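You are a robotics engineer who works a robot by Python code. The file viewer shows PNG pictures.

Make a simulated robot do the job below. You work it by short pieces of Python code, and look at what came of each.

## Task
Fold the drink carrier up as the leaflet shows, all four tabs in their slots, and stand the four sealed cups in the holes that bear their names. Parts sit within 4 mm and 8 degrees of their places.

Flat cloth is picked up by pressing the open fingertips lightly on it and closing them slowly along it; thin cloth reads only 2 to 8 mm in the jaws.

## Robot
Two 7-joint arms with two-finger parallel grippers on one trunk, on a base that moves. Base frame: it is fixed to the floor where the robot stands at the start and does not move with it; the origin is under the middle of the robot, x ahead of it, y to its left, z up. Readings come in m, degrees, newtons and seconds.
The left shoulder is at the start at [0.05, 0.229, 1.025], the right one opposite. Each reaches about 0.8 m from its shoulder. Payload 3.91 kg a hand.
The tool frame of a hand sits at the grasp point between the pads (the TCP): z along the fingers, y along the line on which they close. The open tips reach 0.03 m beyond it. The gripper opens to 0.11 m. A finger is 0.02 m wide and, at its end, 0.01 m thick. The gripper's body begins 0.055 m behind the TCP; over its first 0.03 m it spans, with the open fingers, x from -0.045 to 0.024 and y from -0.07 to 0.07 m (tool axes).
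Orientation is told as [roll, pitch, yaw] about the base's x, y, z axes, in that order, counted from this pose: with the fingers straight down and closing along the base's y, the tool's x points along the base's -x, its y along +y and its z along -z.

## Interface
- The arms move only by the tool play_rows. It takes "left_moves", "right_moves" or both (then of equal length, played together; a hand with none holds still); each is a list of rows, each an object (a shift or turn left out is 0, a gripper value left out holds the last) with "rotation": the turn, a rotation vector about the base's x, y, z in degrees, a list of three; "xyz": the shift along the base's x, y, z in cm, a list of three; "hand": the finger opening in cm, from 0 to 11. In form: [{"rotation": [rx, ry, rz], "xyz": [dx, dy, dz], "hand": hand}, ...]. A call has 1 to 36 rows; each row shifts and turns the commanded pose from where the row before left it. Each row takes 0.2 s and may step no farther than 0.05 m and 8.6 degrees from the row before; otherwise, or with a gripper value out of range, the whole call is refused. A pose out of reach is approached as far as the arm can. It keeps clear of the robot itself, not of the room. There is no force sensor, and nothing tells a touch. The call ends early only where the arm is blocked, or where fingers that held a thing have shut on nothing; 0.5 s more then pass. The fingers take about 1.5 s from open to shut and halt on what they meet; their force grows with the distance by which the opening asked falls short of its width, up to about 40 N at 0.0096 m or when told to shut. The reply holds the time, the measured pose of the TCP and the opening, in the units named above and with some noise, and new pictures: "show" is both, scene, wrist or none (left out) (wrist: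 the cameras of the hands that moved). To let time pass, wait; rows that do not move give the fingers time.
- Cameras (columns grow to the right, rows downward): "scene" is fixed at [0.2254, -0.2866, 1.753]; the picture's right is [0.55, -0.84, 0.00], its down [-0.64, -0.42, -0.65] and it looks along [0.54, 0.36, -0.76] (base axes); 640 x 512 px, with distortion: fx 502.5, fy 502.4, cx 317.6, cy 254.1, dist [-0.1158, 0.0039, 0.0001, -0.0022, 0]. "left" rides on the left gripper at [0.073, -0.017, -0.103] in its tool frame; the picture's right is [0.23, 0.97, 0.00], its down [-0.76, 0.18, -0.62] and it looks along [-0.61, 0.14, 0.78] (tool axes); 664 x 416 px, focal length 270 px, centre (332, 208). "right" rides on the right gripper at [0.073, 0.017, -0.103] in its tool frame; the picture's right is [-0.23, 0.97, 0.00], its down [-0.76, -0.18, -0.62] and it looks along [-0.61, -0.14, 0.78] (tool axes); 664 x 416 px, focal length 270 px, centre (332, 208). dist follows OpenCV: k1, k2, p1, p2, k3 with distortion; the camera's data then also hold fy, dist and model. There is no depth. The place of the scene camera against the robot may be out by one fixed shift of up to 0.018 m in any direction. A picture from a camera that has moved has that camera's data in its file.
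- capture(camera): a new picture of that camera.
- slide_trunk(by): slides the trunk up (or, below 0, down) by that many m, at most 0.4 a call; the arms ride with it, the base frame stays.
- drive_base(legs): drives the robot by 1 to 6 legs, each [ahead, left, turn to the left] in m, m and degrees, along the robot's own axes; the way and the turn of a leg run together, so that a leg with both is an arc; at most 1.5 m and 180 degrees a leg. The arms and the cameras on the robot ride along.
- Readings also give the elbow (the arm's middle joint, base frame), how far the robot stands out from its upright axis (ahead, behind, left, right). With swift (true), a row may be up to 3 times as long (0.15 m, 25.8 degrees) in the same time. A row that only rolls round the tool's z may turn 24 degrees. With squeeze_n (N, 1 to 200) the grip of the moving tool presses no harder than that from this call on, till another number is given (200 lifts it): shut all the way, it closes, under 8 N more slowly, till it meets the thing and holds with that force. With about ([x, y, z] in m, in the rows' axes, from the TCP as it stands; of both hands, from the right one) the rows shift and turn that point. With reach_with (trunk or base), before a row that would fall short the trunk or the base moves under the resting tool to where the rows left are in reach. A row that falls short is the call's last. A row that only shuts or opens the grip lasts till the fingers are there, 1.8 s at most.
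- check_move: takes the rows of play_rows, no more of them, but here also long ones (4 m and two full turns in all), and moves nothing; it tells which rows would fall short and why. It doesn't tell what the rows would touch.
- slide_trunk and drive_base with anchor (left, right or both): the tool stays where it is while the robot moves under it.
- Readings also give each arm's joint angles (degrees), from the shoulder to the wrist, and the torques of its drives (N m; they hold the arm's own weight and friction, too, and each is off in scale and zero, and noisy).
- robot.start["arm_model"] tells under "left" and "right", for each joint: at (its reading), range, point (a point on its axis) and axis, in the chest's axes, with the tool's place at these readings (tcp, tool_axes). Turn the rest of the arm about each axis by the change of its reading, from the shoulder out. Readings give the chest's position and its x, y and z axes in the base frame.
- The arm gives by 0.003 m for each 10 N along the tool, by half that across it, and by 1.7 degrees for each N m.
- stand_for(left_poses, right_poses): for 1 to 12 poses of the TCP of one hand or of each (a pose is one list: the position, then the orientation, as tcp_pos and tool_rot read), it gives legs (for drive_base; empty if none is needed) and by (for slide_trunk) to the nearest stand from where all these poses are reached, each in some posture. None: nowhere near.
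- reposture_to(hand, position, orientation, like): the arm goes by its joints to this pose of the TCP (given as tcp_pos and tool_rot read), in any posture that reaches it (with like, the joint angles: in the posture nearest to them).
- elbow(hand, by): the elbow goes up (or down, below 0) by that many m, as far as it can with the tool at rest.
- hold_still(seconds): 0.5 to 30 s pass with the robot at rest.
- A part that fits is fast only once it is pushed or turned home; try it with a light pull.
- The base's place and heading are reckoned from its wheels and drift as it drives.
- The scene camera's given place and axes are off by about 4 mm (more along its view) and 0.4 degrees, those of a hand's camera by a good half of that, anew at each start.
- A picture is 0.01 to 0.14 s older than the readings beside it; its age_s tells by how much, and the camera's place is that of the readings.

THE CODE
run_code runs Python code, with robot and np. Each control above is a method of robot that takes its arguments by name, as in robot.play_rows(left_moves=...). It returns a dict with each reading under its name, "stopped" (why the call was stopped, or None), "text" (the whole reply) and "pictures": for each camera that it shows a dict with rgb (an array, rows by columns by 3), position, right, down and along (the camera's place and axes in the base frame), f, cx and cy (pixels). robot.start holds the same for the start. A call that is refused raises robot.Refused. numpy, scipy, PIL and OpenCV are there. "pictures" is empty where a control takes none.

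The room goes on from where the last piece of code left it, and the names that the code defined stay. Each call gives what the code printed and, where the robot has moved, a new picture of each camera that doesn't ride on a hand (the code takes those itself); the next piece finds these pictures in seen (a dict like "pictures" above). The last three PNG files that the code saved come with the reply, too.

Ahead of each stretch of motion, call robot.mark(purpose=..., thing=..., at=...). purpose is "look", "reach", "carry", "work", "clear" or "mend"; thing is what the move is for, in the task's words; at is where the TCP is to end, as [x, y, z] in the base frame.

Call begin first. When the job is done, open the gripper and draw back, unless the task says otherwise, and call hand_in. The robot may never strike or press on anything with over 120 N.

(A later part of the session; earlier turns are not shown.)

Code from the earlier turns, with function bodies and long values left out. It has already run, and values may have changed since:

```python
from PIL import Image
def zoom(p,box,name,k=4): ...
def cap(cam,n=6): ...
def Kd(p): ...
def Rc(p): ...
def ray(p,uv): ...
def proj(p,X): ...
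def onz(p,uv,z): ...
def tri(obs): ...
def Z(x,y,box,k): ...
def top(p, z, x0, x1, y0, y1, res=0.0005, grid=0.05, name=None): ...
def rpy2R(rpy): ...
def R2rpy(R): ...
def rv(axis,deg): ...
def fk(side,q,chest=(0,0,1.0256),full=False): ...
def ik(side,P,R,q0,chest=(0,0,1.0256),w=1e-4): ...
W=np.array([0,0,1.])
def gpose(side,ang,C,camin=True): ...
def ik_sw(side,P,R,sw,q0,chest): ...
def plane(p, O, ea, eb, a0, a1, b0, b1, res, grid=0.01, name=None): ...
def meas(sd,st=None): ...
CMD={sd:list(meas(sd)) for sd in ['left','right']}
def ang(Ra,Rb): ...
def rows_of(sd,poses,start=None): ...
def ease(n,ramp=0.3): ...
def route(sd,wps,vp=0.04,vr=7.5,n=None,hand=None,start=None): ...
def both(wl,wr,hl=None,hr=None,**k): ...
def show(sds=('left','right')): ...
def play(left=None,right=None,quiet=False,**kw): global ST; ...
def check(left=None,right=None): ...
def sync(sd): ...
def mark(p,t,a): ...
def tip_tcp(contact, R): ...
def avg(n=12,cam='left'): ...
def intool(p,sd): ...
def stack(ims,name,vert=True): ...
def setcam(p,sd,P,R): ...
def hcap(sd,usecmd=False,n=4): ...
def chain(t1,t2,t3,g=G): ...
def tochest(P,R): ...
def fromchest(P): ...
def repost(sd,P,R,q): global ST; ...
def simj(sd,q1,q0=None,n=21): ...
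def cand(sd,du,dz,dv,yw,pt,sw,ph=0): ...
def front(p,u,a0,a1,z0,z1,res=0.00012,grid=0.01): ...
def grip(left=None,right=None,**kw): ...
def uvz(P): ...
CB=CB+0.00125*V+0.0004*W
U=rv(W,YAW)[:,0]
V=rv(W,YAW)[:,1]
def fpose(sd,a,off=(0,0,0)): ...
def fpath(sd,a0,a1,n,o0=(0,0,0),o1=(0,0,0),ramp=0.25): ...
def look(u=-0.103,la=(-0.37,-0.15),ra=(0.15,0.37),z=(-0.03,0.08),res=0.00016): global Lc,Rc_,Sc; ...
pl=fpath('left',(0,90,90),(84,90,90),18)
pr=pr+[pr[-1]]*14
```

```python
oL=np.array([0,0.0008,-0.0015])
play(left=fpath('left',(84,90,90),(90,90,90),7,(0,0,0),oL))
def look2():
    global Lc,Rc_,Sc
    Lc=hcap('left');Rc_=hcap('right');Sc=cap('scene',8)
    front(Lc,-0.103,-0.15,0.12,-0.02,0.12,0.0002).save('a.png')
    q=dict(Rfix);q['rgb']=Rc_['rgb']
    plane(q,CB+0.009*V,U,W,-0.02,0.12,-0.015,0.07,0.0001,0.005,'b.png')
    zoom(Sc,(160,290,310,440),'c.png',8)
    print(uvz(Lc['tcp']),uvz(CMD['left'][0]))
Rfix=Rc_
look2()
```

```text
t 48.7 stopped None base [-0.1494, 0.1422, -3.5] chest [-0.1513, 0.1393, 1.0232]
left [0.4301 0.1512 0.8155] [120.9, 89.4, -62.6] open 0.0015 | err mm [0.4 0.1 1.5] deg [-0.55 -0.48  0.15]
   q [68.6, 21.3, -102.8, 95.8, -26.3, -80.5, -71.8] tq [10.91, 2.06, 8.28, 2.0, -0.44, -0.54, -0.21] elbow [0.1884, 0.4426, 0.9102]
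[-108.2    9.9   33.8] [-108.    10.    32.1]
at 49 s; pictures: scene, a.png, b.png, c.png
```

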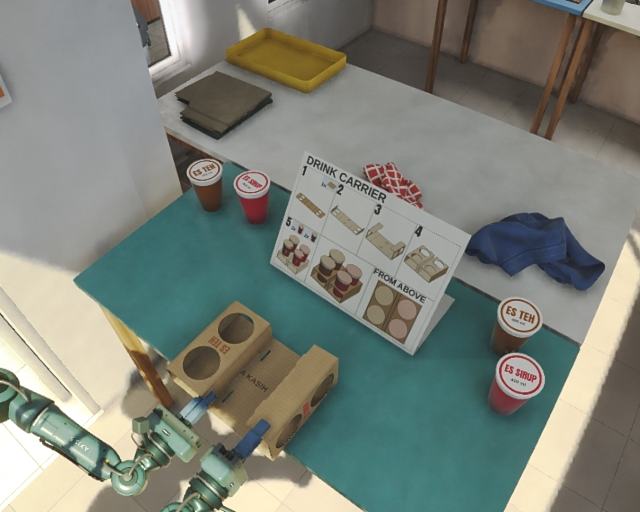

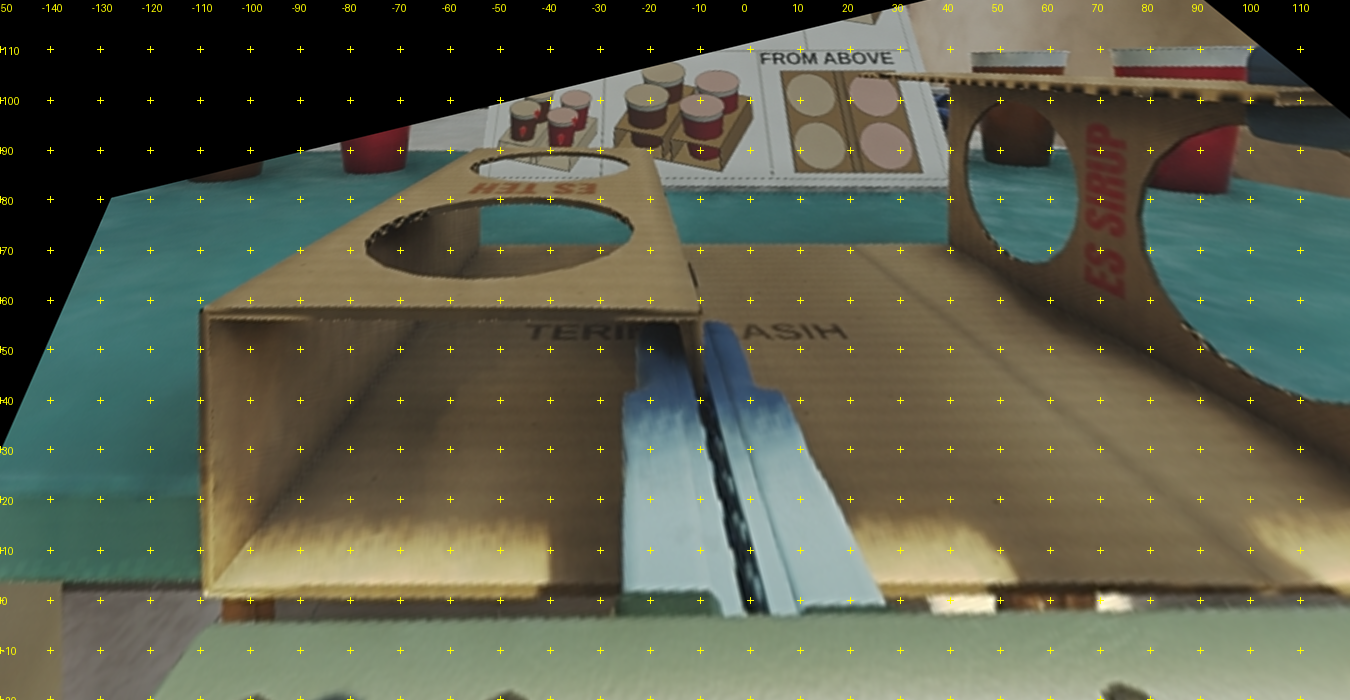

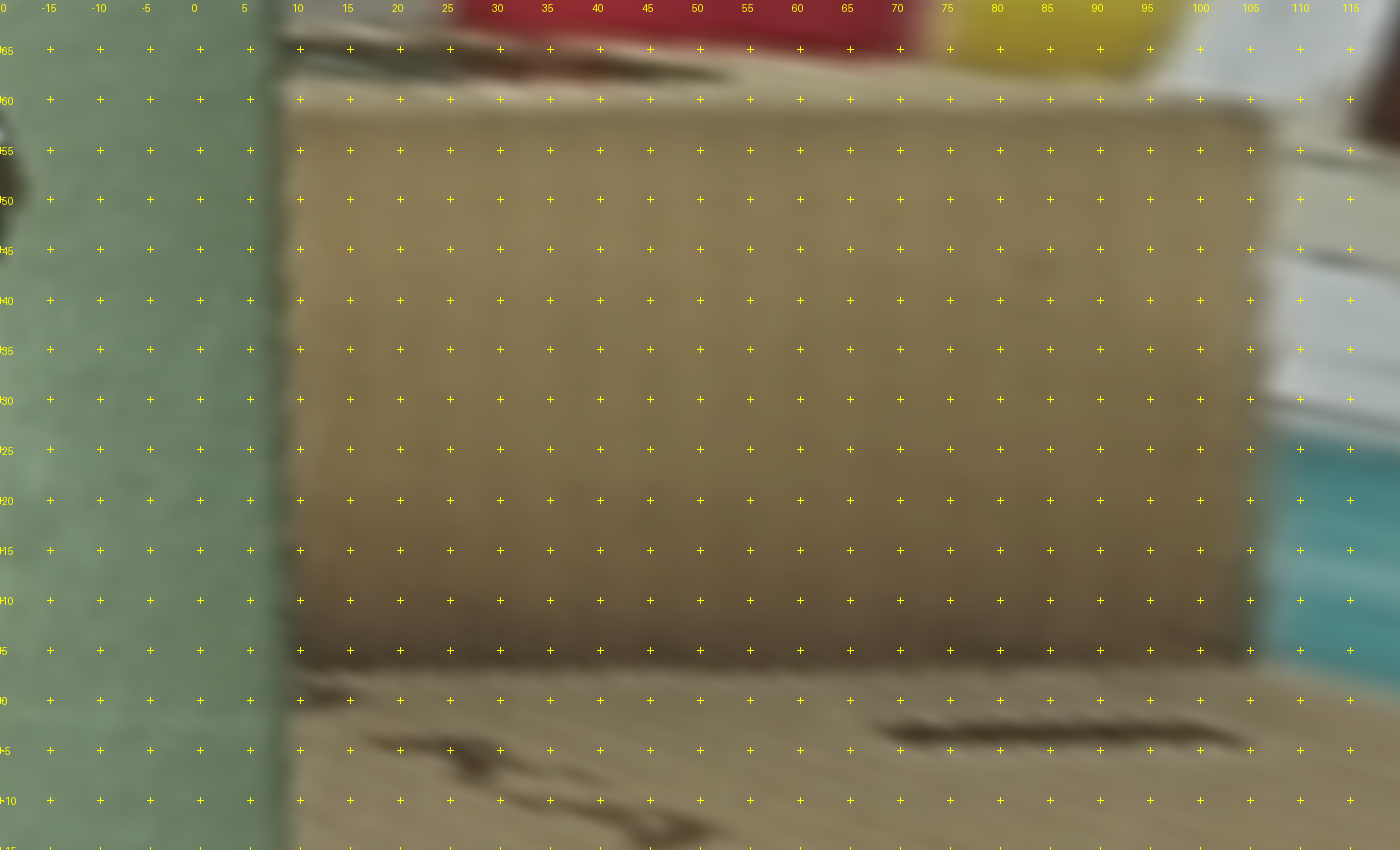

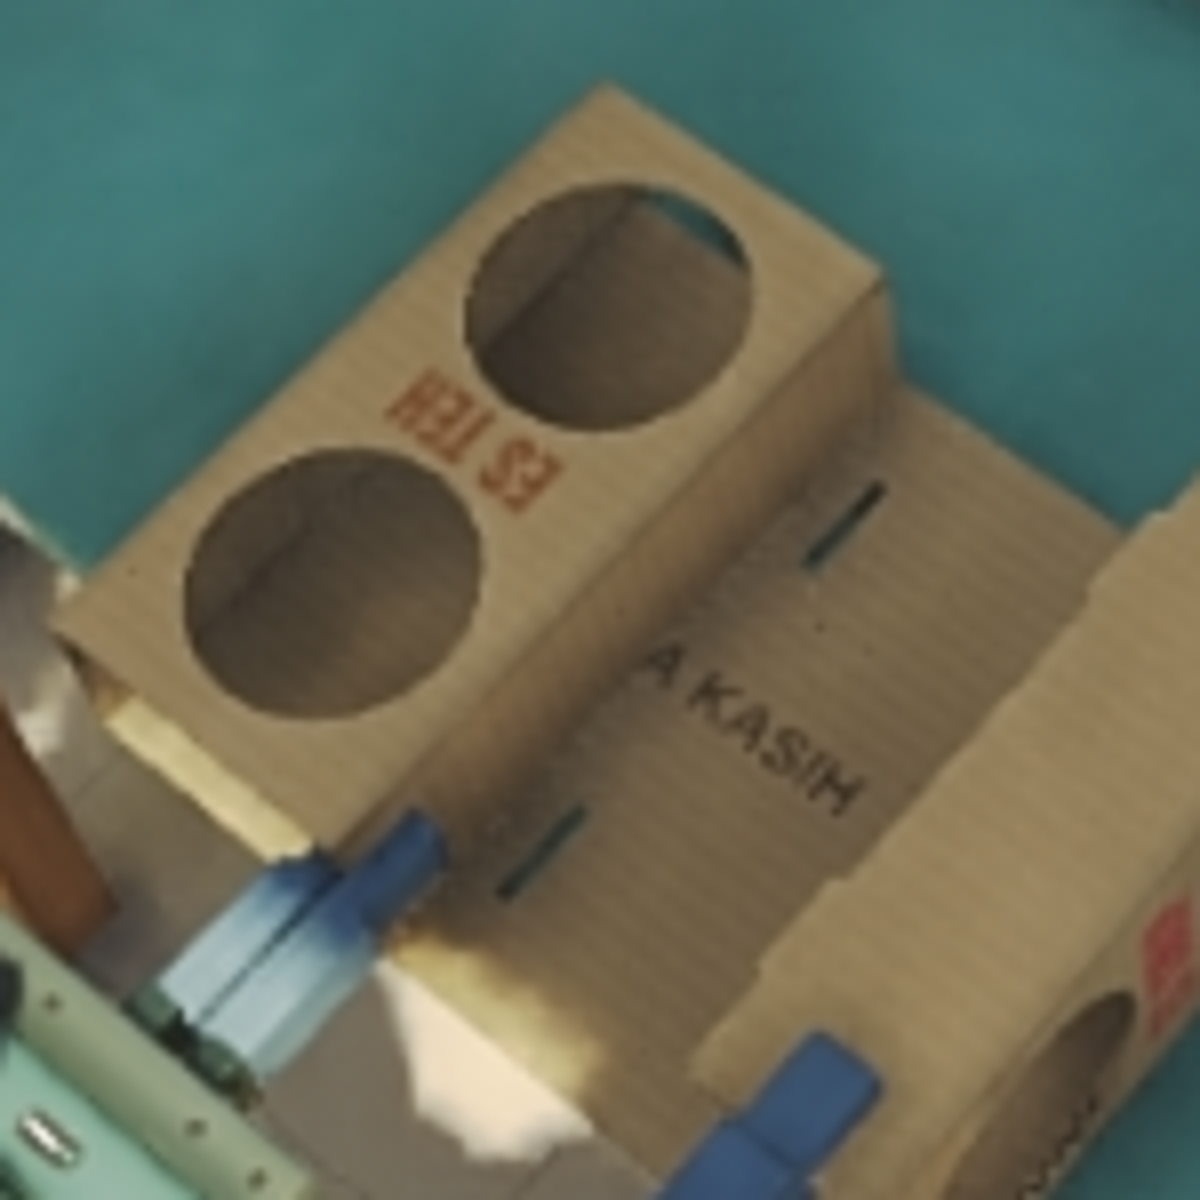

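```python
P,R=fpose('left',(90,90,90),oL)
play(left=[(P-0.001*W,rv(V,0.3)@R),(P-0.0015*W,rv(V,0.6)@R),(P-0.0015*W,rv(V,0.6)@R)])
q=dict(Rfix);q['rgb']=cap('right')['rgb'];im0=plane(q,CB+0.009*V,U,W,-0.02,0.12,-0.015,0.025,0.0001,0.005)
play(left=route('left',[(P+0.0055*W,R)],vp=0.003))
look2()
q['rgb']=Rc_['rgb'];stack([im0,plane(q,CB+0.009*V,U,W,-0.02,0.12,-0.015,0.025,0.0001,0.005)],'b.png')
```

```text
t 49.3 stopped None base [-0.1494, 0.1422, -3.5] chest [-0.1516, 0.1393, 1.0233]
left [0.4301 0.1512 0.8155] [124.5, 89.5, -59.1] open 0.0015 | err mm [0.4 0.1 3. ] deg [-0.48 -1.05  0.05]
   q [68.5, 21.4, -102.8, 95.8, -26.4, -80.4, -71.8] tq [9.0, 2.58, 5.86, 1.69, 0.55, -0.19, -0.16] elbow [0.1891, 0.4436, 0.9098]
t 50.4 stopped None base [-0.1494, 0.1422, -3.5] chest [-0.1512, 0.1392, 1.0232]
left [0.4303 0.1507 0.82  ] [142.4, 89.9, -41.4] open 0.0015 | err mm [ 0.6 -0.4  0.5] deg [-0.08 -0.27 -0.15]
   q [68.9, 21.5, -102.5, 96.4, -25.7, -80.7, -72.7] tq [12.04, 2.84, 9.4, 2.15, -1.04, -0.73, -0.08] elbow [0.1937, 0.4446, 0.913]
[-108.5    9.    37.1] [-108.    10.    37.6]
at 50 s; pictures: scene, a.png, c.png, b.png
```

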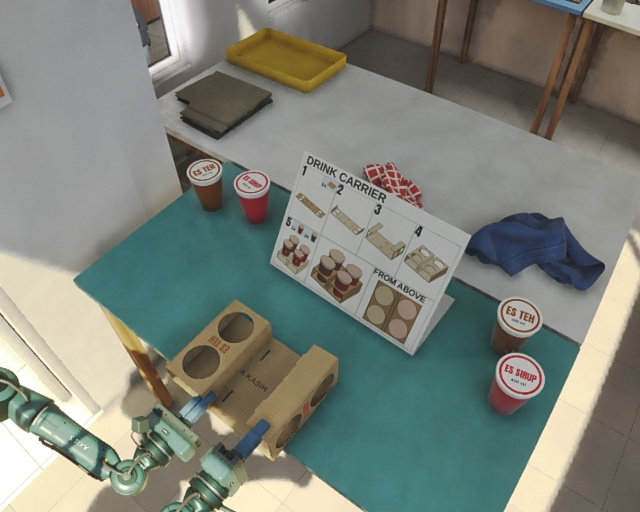

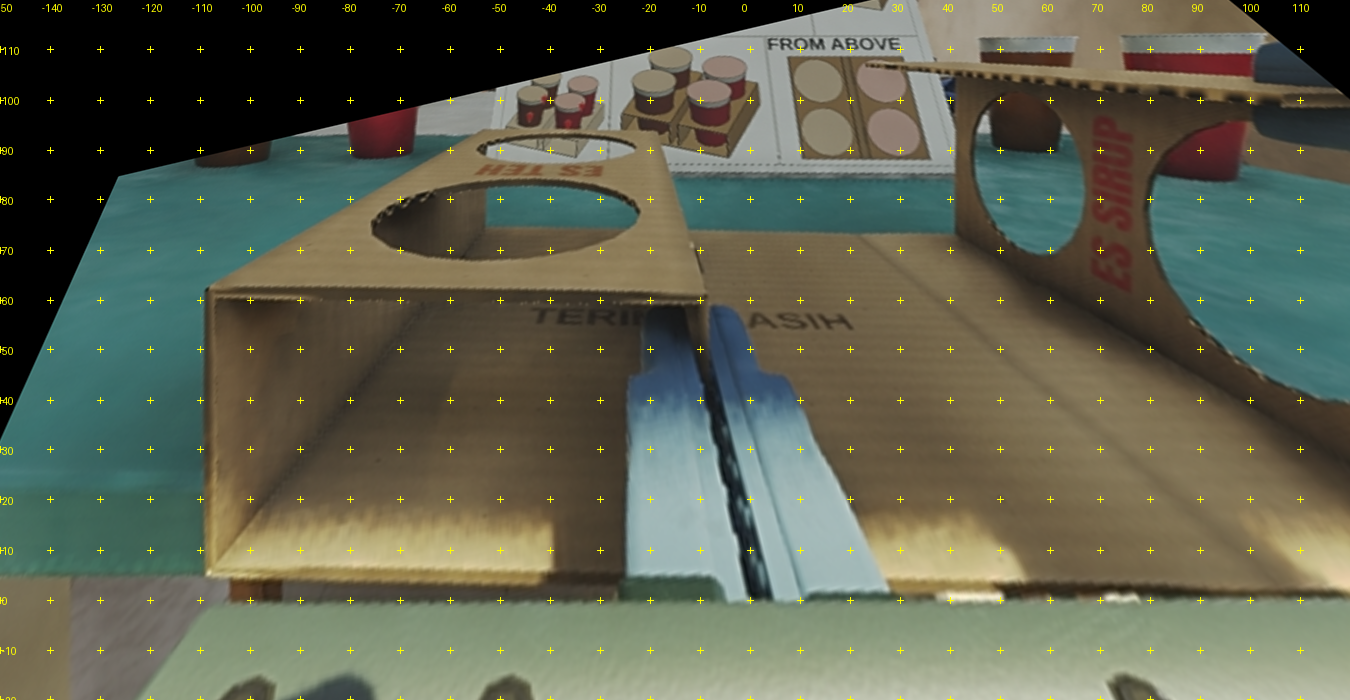

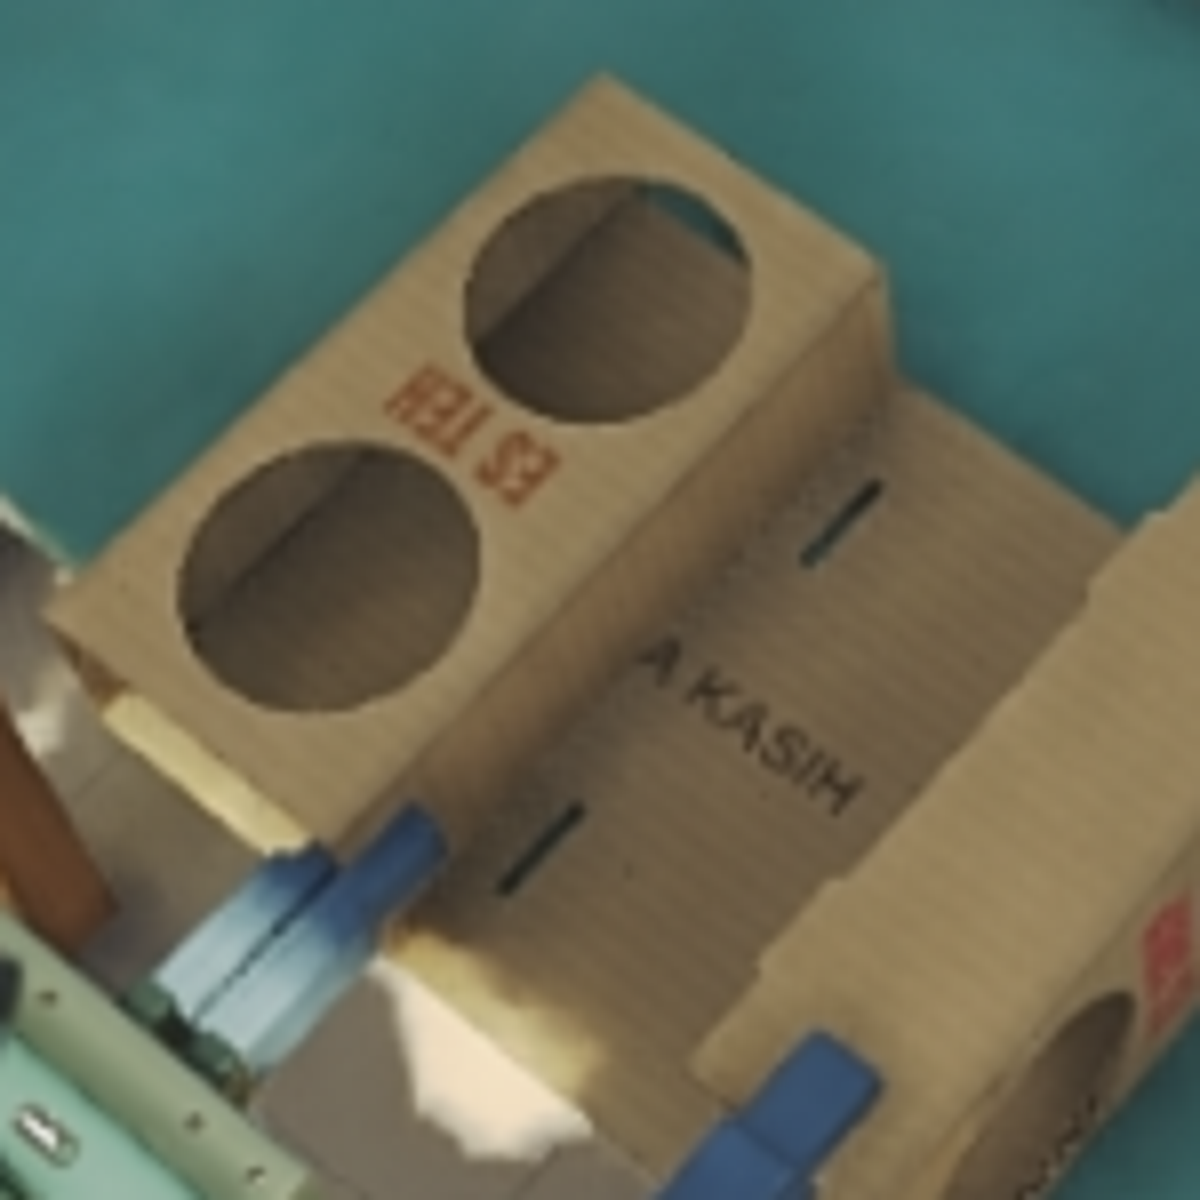

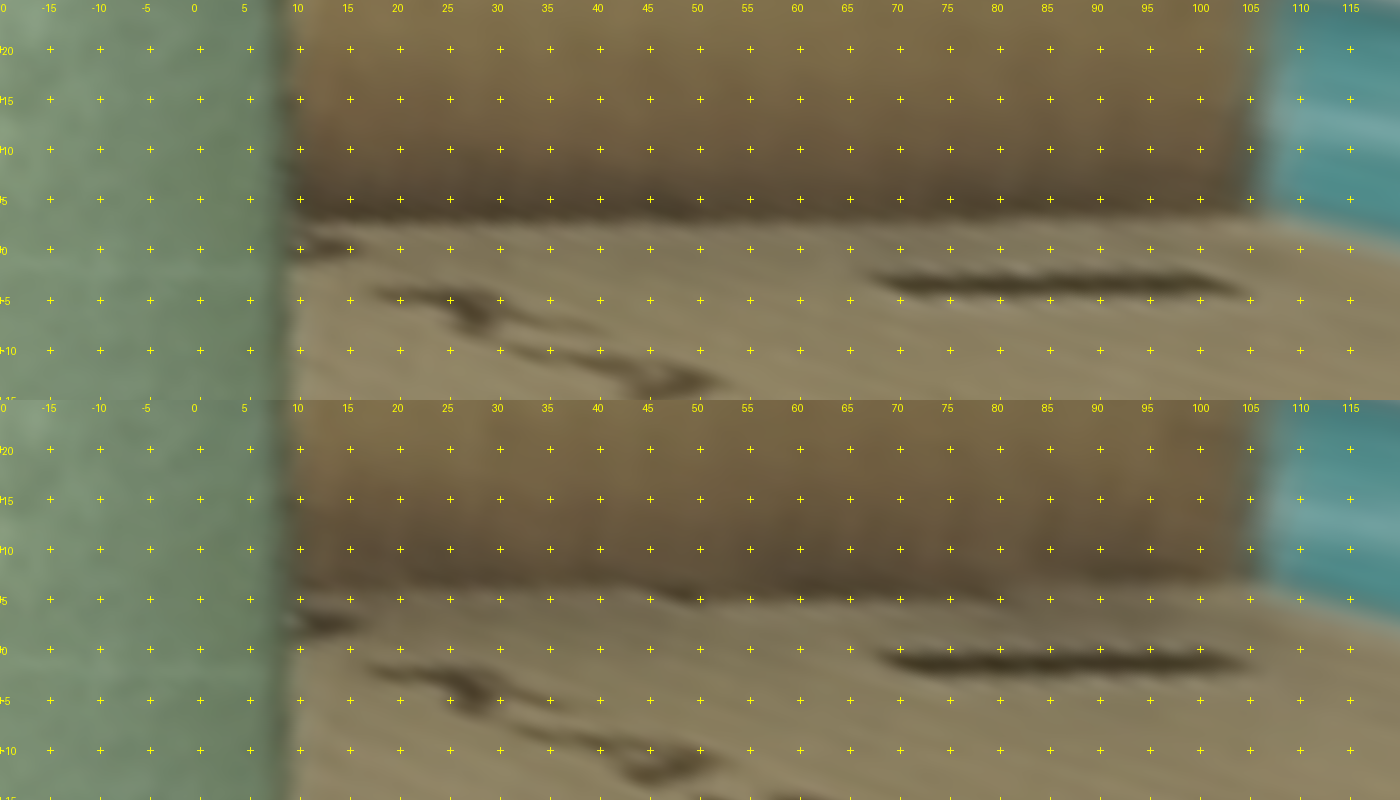

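```python
im0=plane(q,CB+0.009*V,U,W,-0.02,0.12,-0.015,0.025,0.0001,0.005)
play(left=route('left',[(P+0.011*W,R)],vp=0.003))
look2()
q['rgb']=Rc_['rgb'];stack([im0,plane(q,CB+0.009*V,U,W,-0.02,0.12,-0.015,0.025,0.0001,0.005)],'b.png')
```

```text
t 51.3 stopped None base [-0.1494, 0.1422, -3.5] chest [-0.1512, 0.1392, 1.0232]
left [0.4304 0.1511 0.8239] [138.9, 89.8, -44.9] open 0.0015 | err mm [ 0.7 -0.  -1.1] deg [-0.15 -0.34 -0.15]
   q [69.4, 21.8, -102.2, 97.1, -25.2, -80.7, -73.2] tq [11.94, 2.69, 9.31, 2.29, -0.82, -0.71, -0.13] elbow [0.1928, 0.4476, 0.9135]
[-107.6    9.5   41.9] [-108.    10.    43.1]
at 51 s; pictures: scene, a.png, c.png, b.png
```

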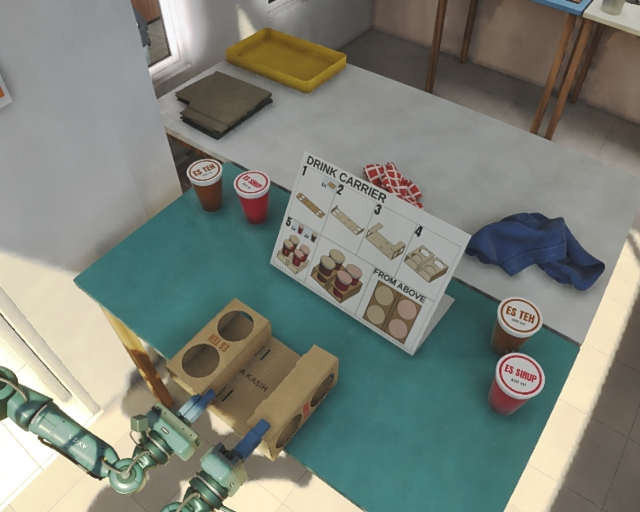

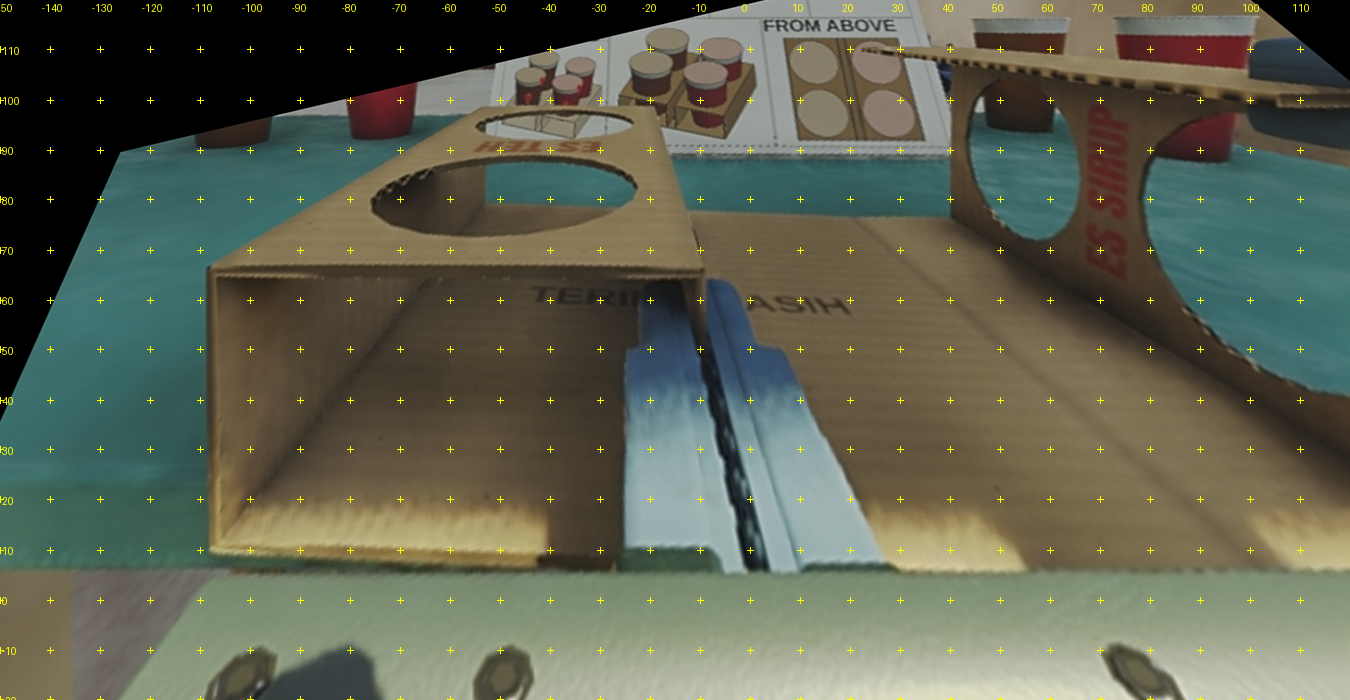

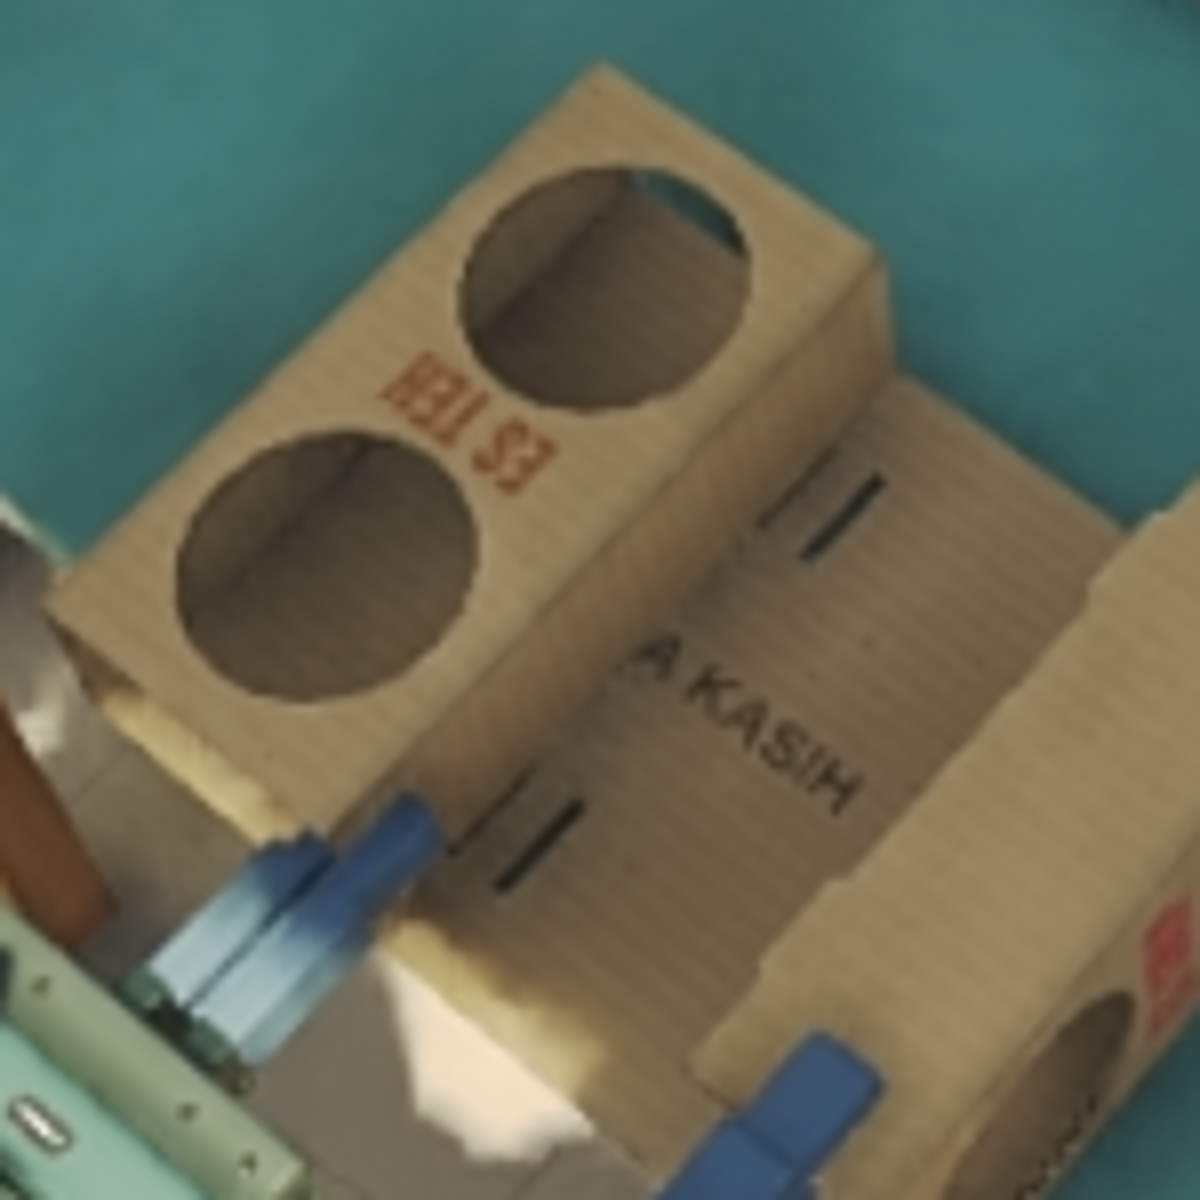

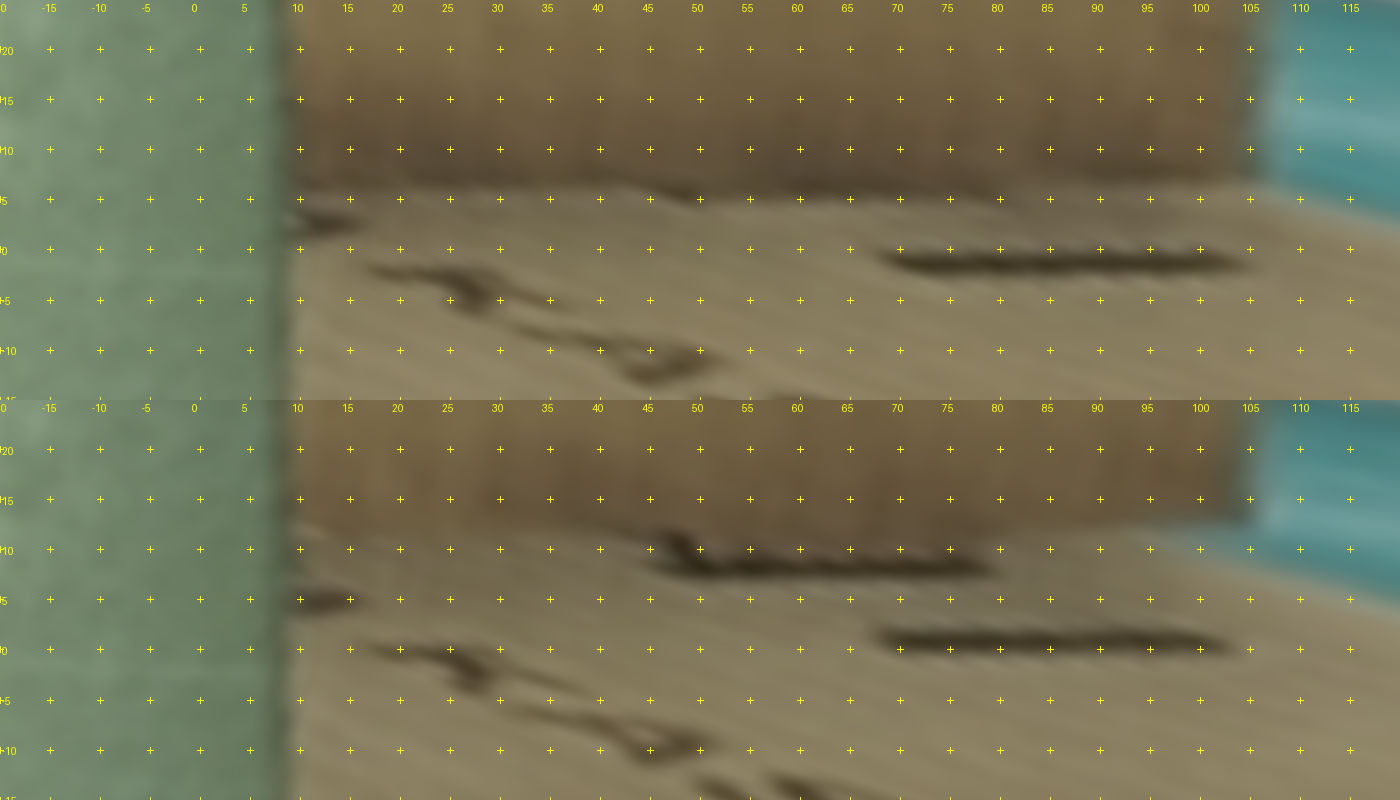

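```python
mark('work','drink carrier',P)
Pq=P-0.0003*V
play(left=route('left',[(Pq,rv(V,0.4)@R),(Pq-0.0055*W,rv(V,1.8)@R)],vp=0.004))
look2()
q['rgb']=Rc_['rgb'];im0=plane(q,CB+0.009*V,U,W,-0.02,0.12,-0.015,0.025,0.0001,0.005,'b.png')
```

```text
t 52.7 stopped None base [-0.1494, 0.1423, -3.5] chest [-0.1529, 0.1395, 1.0246]
left [0.4294 0.1521 0.8169] [136.0, 89.7, -47.8] open 0.0015 | err mm [-0.3  1.3  8.4] deg [-0.35 -2.2  -0.15]
   q [68.3, 21.4, -102.4, 95.7, -26.3, -80.3, -72.3] tq [6.63, 0.65, 3.37, 2.39, 2.3, 0.78, -0.12] elbow [0.1921, 0.4439, 0.909]
[-108.3   10.1   33.9] [-108.     9.7   26.6]
at 53 s; pictures: scene, a.png, c.png, b.png
```

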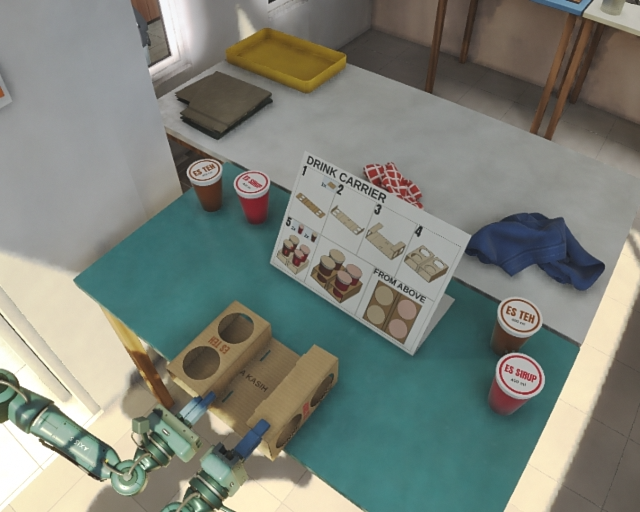

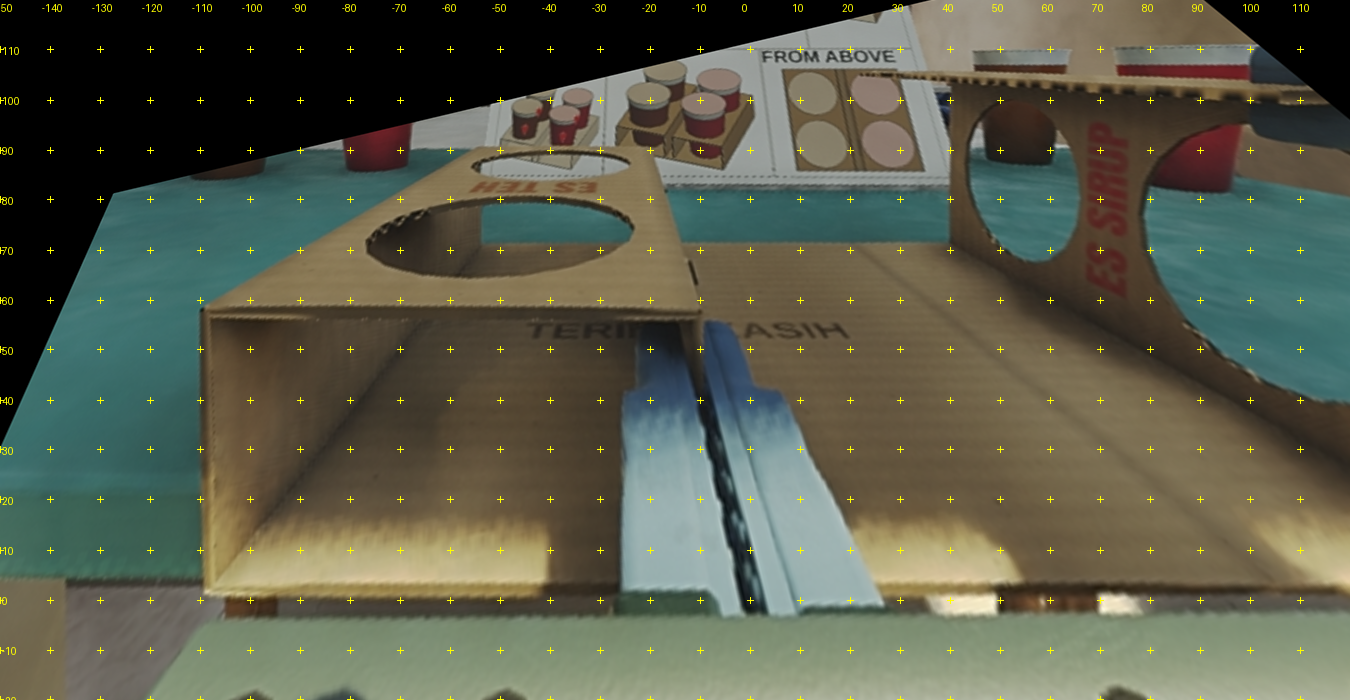

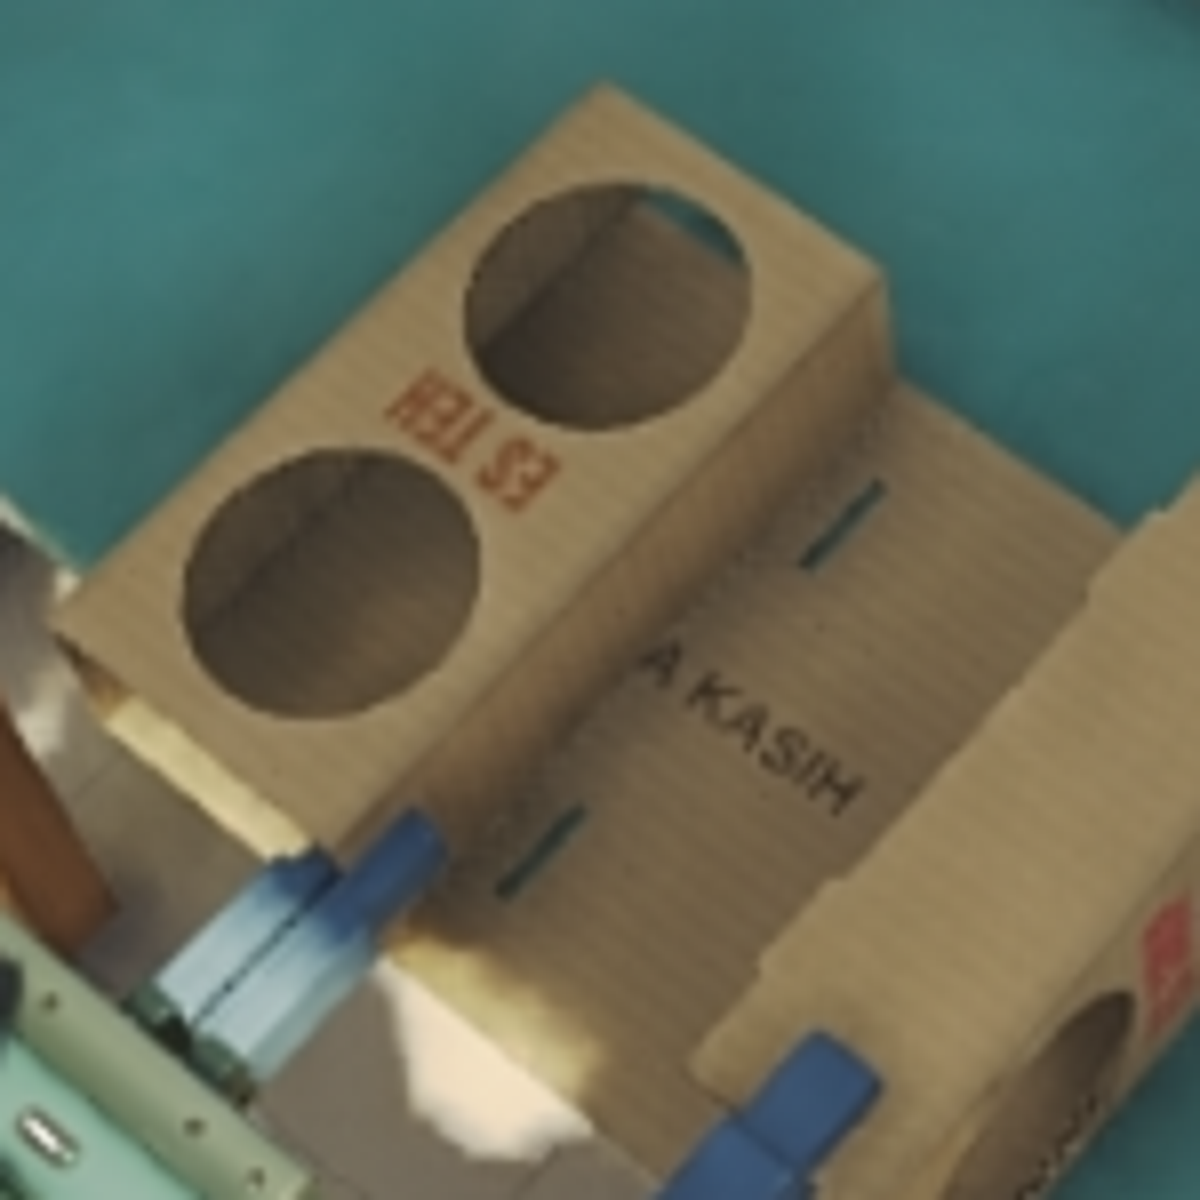

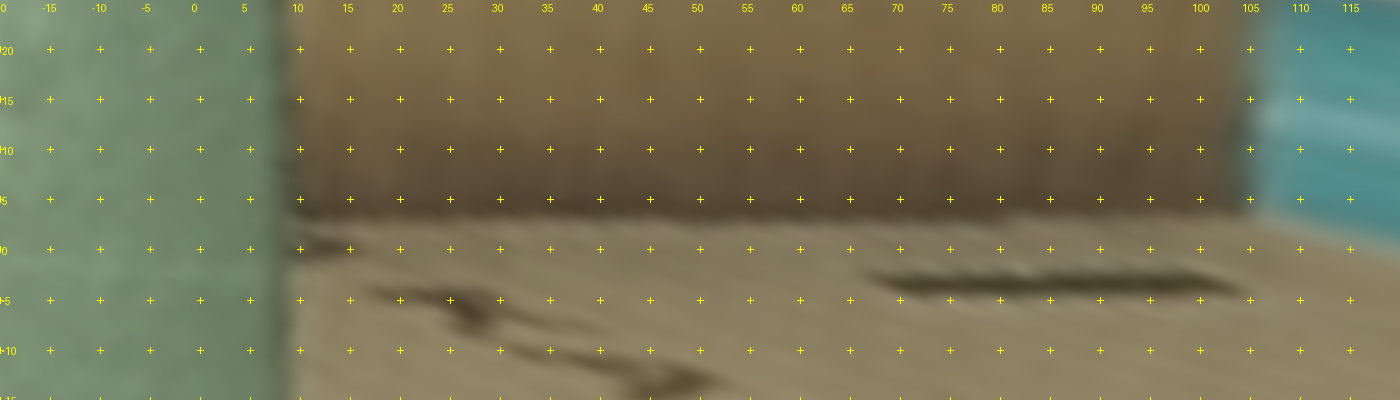

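```python
play(left=route('left',[(Pq+0.002*W,R),(Pq+0.007*W,R)],vp=0.004))
look2()
q['rgb']=Rc_['rgb'];stack([im0,plane(q,CB+0.009*V,U,W,-0.02,0.12,-0.015,0.025,0.0001,0.005)],'b.png')
```

```text
t 53.7 stopped None base [-0.1494, 0.1422, -3.5] chest [-0.151, 0.1394, 1.0233]
left [0.4295 0.1522 0.8198] [93.7, 89.8, -89.9] open 0.0015 | err mm [-0.2  1.4 -1.2] deg [-0.21 -0.2   0.05]
   q [68.8, 21.8, -102.0, 96.7, -25.7, -80.4, -73.0] tq [11.41, 0.77, 8.98, 2.78, -1.16, -0.39, -0.03] elbow [0.1909, 0.4454, 0.9119]
[-108.6   10.3   37.4] [-108.     9.7   39.1]
at 54 s; pictures: scene, a.png, c.png, b.png
```

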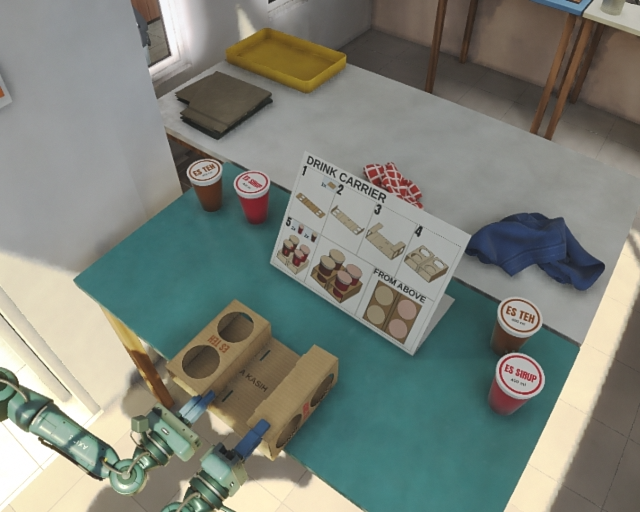

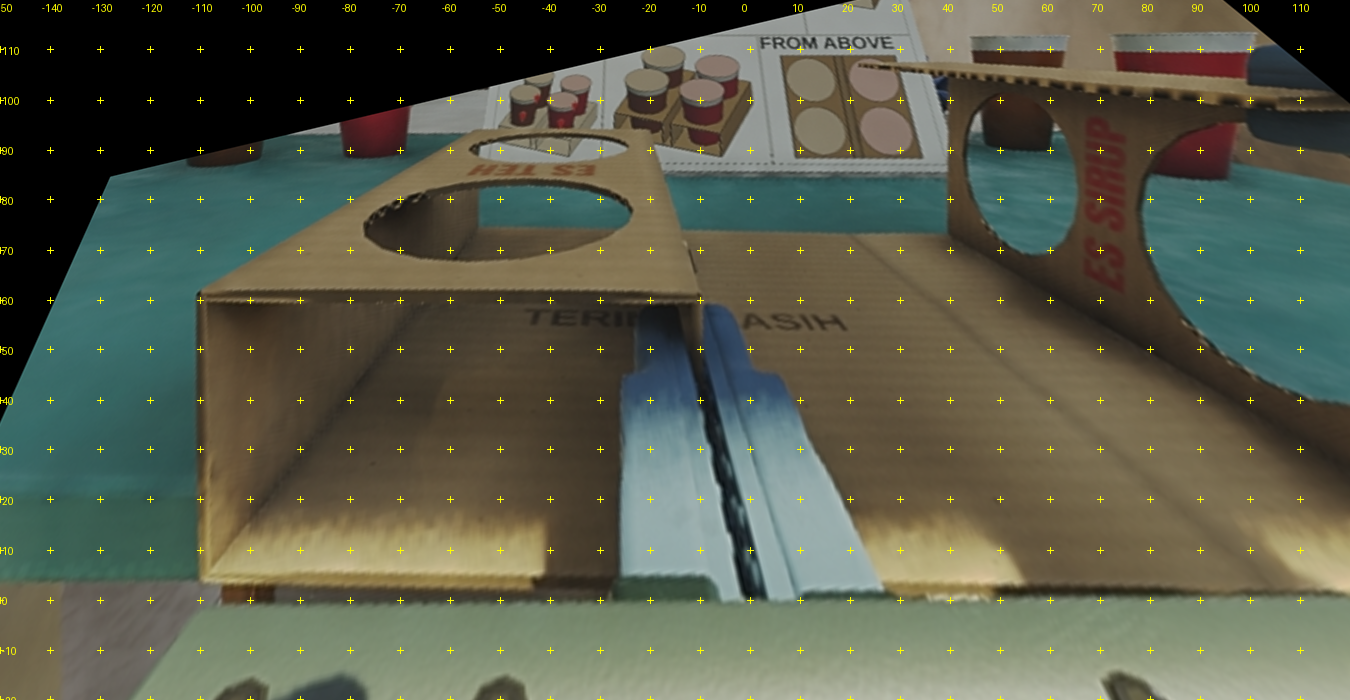

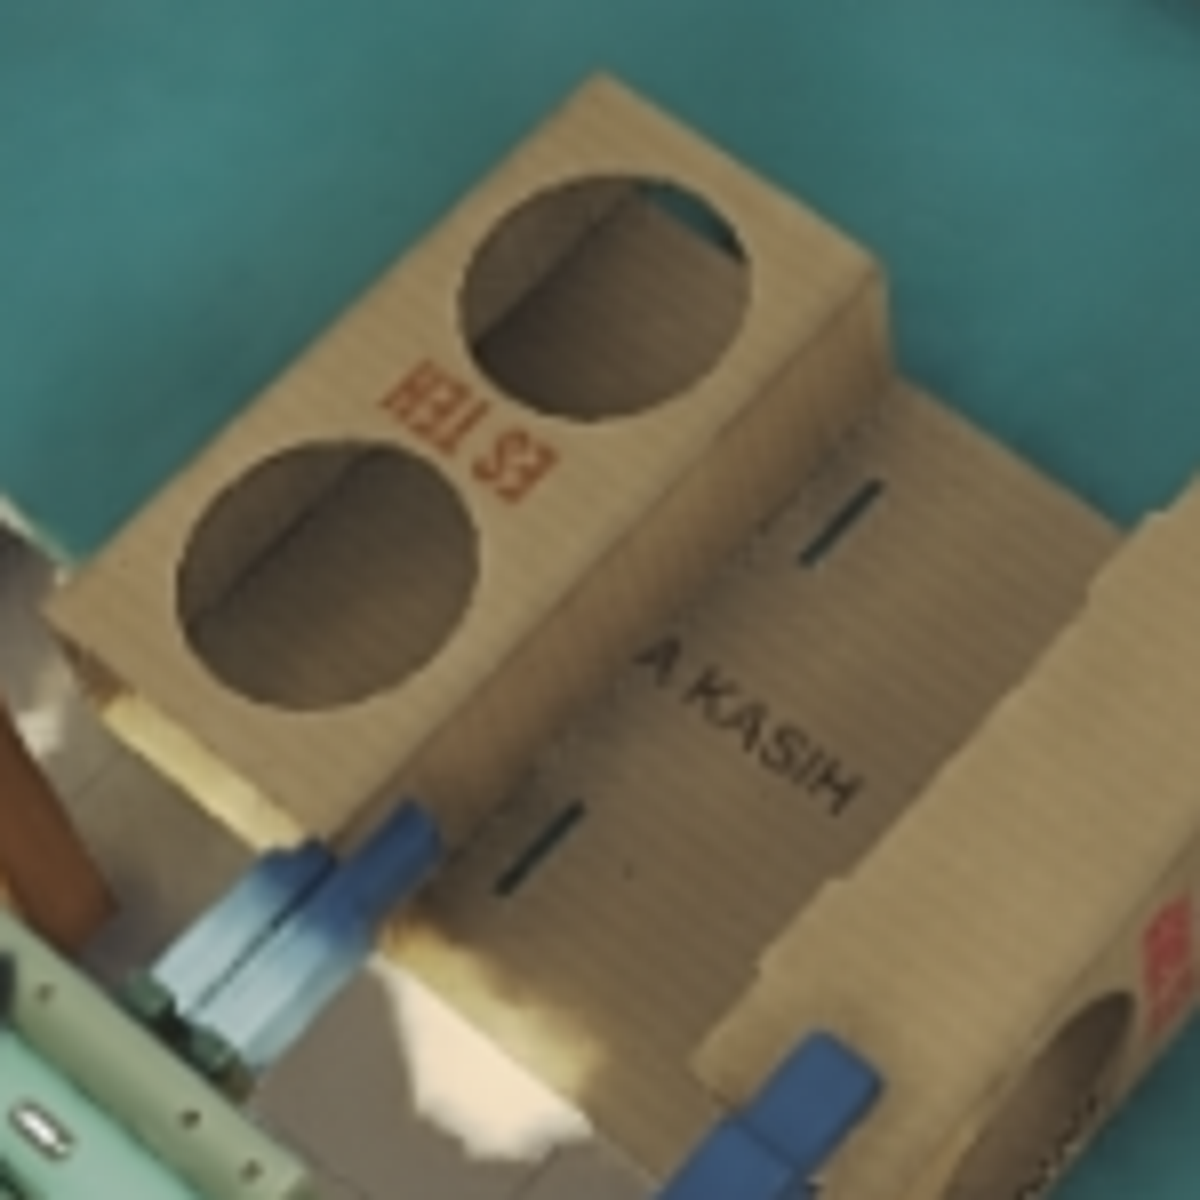

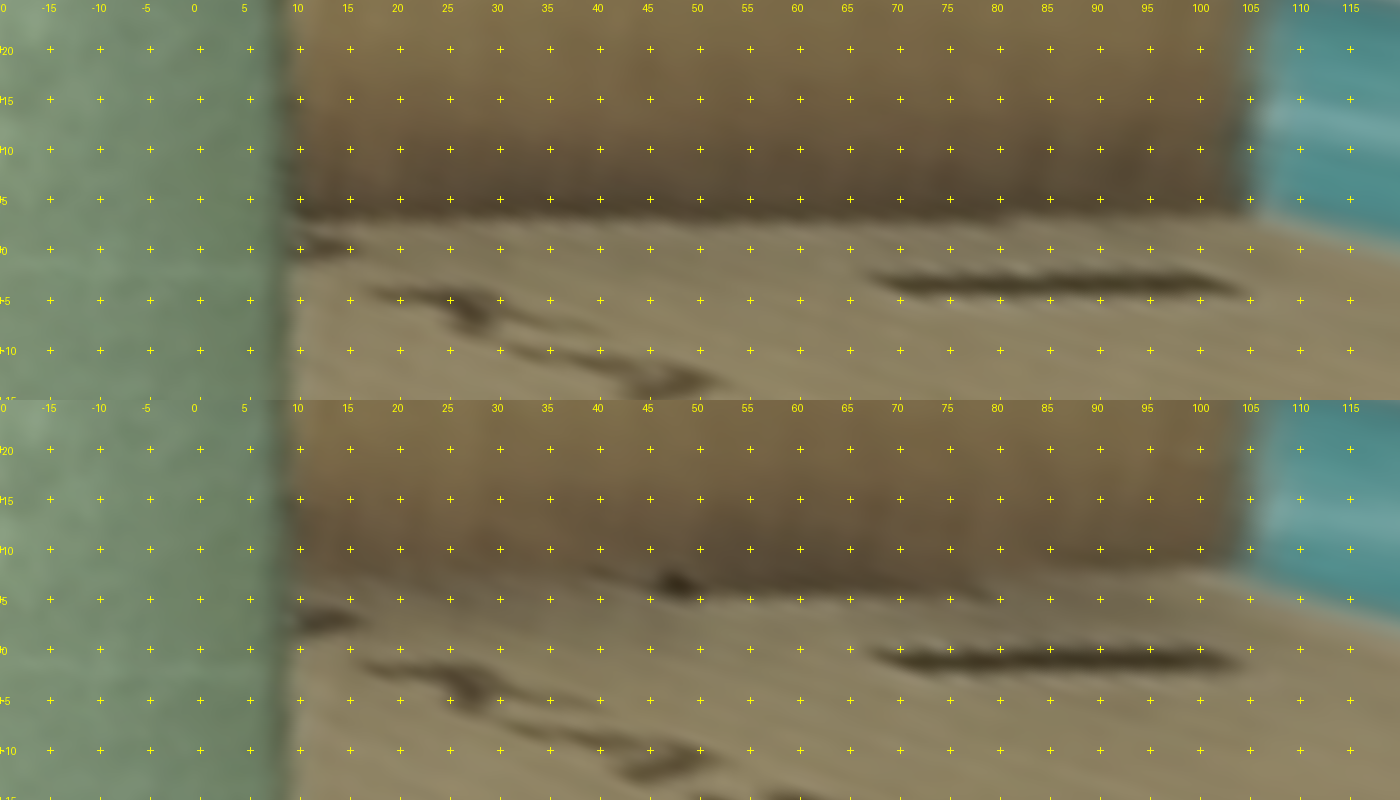

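```python
play(left=route('left',[(Pq-0.0005*W,rv(V,0.5)@R)],vp=0.004),quiet=True)
mark('clear','drink carrier',Pq-0.05*U)
grip(left=1.4)
look2()
q['rgb']=Rc_['rgb'];stack([im0,plane(q,CB+0.009*V,U,W,-0.02,0.12,-0.015,0.025,0.0001,0.005)],'b.png')
```

```text
t 55.1 stopped None base [-0.1494, 0.1422, -3.5] chest [-0.1511, 0.1395, 1.0233]
left [0.4287 0.1509 0.8126] [-21.1, 89.4, 155.3] open 0.0134 | err mm [-1.   0.1 -0.9] deg [ 0.21 -0.15  0.05]
   q [68.1, 21.6, -102.4, 96.0, -25.8, -80.1, -72.9] tq [11.76, 0.95, 9.05, 3.29, -1.22, -0.25, -0.04] elbow [0.1903, 0.4442, 0.9093]
[-108.8    8.9   30.3] [-108.     9.7   31.6]
at 55 s; pictures: scene, a.png, c.png, b.png
```

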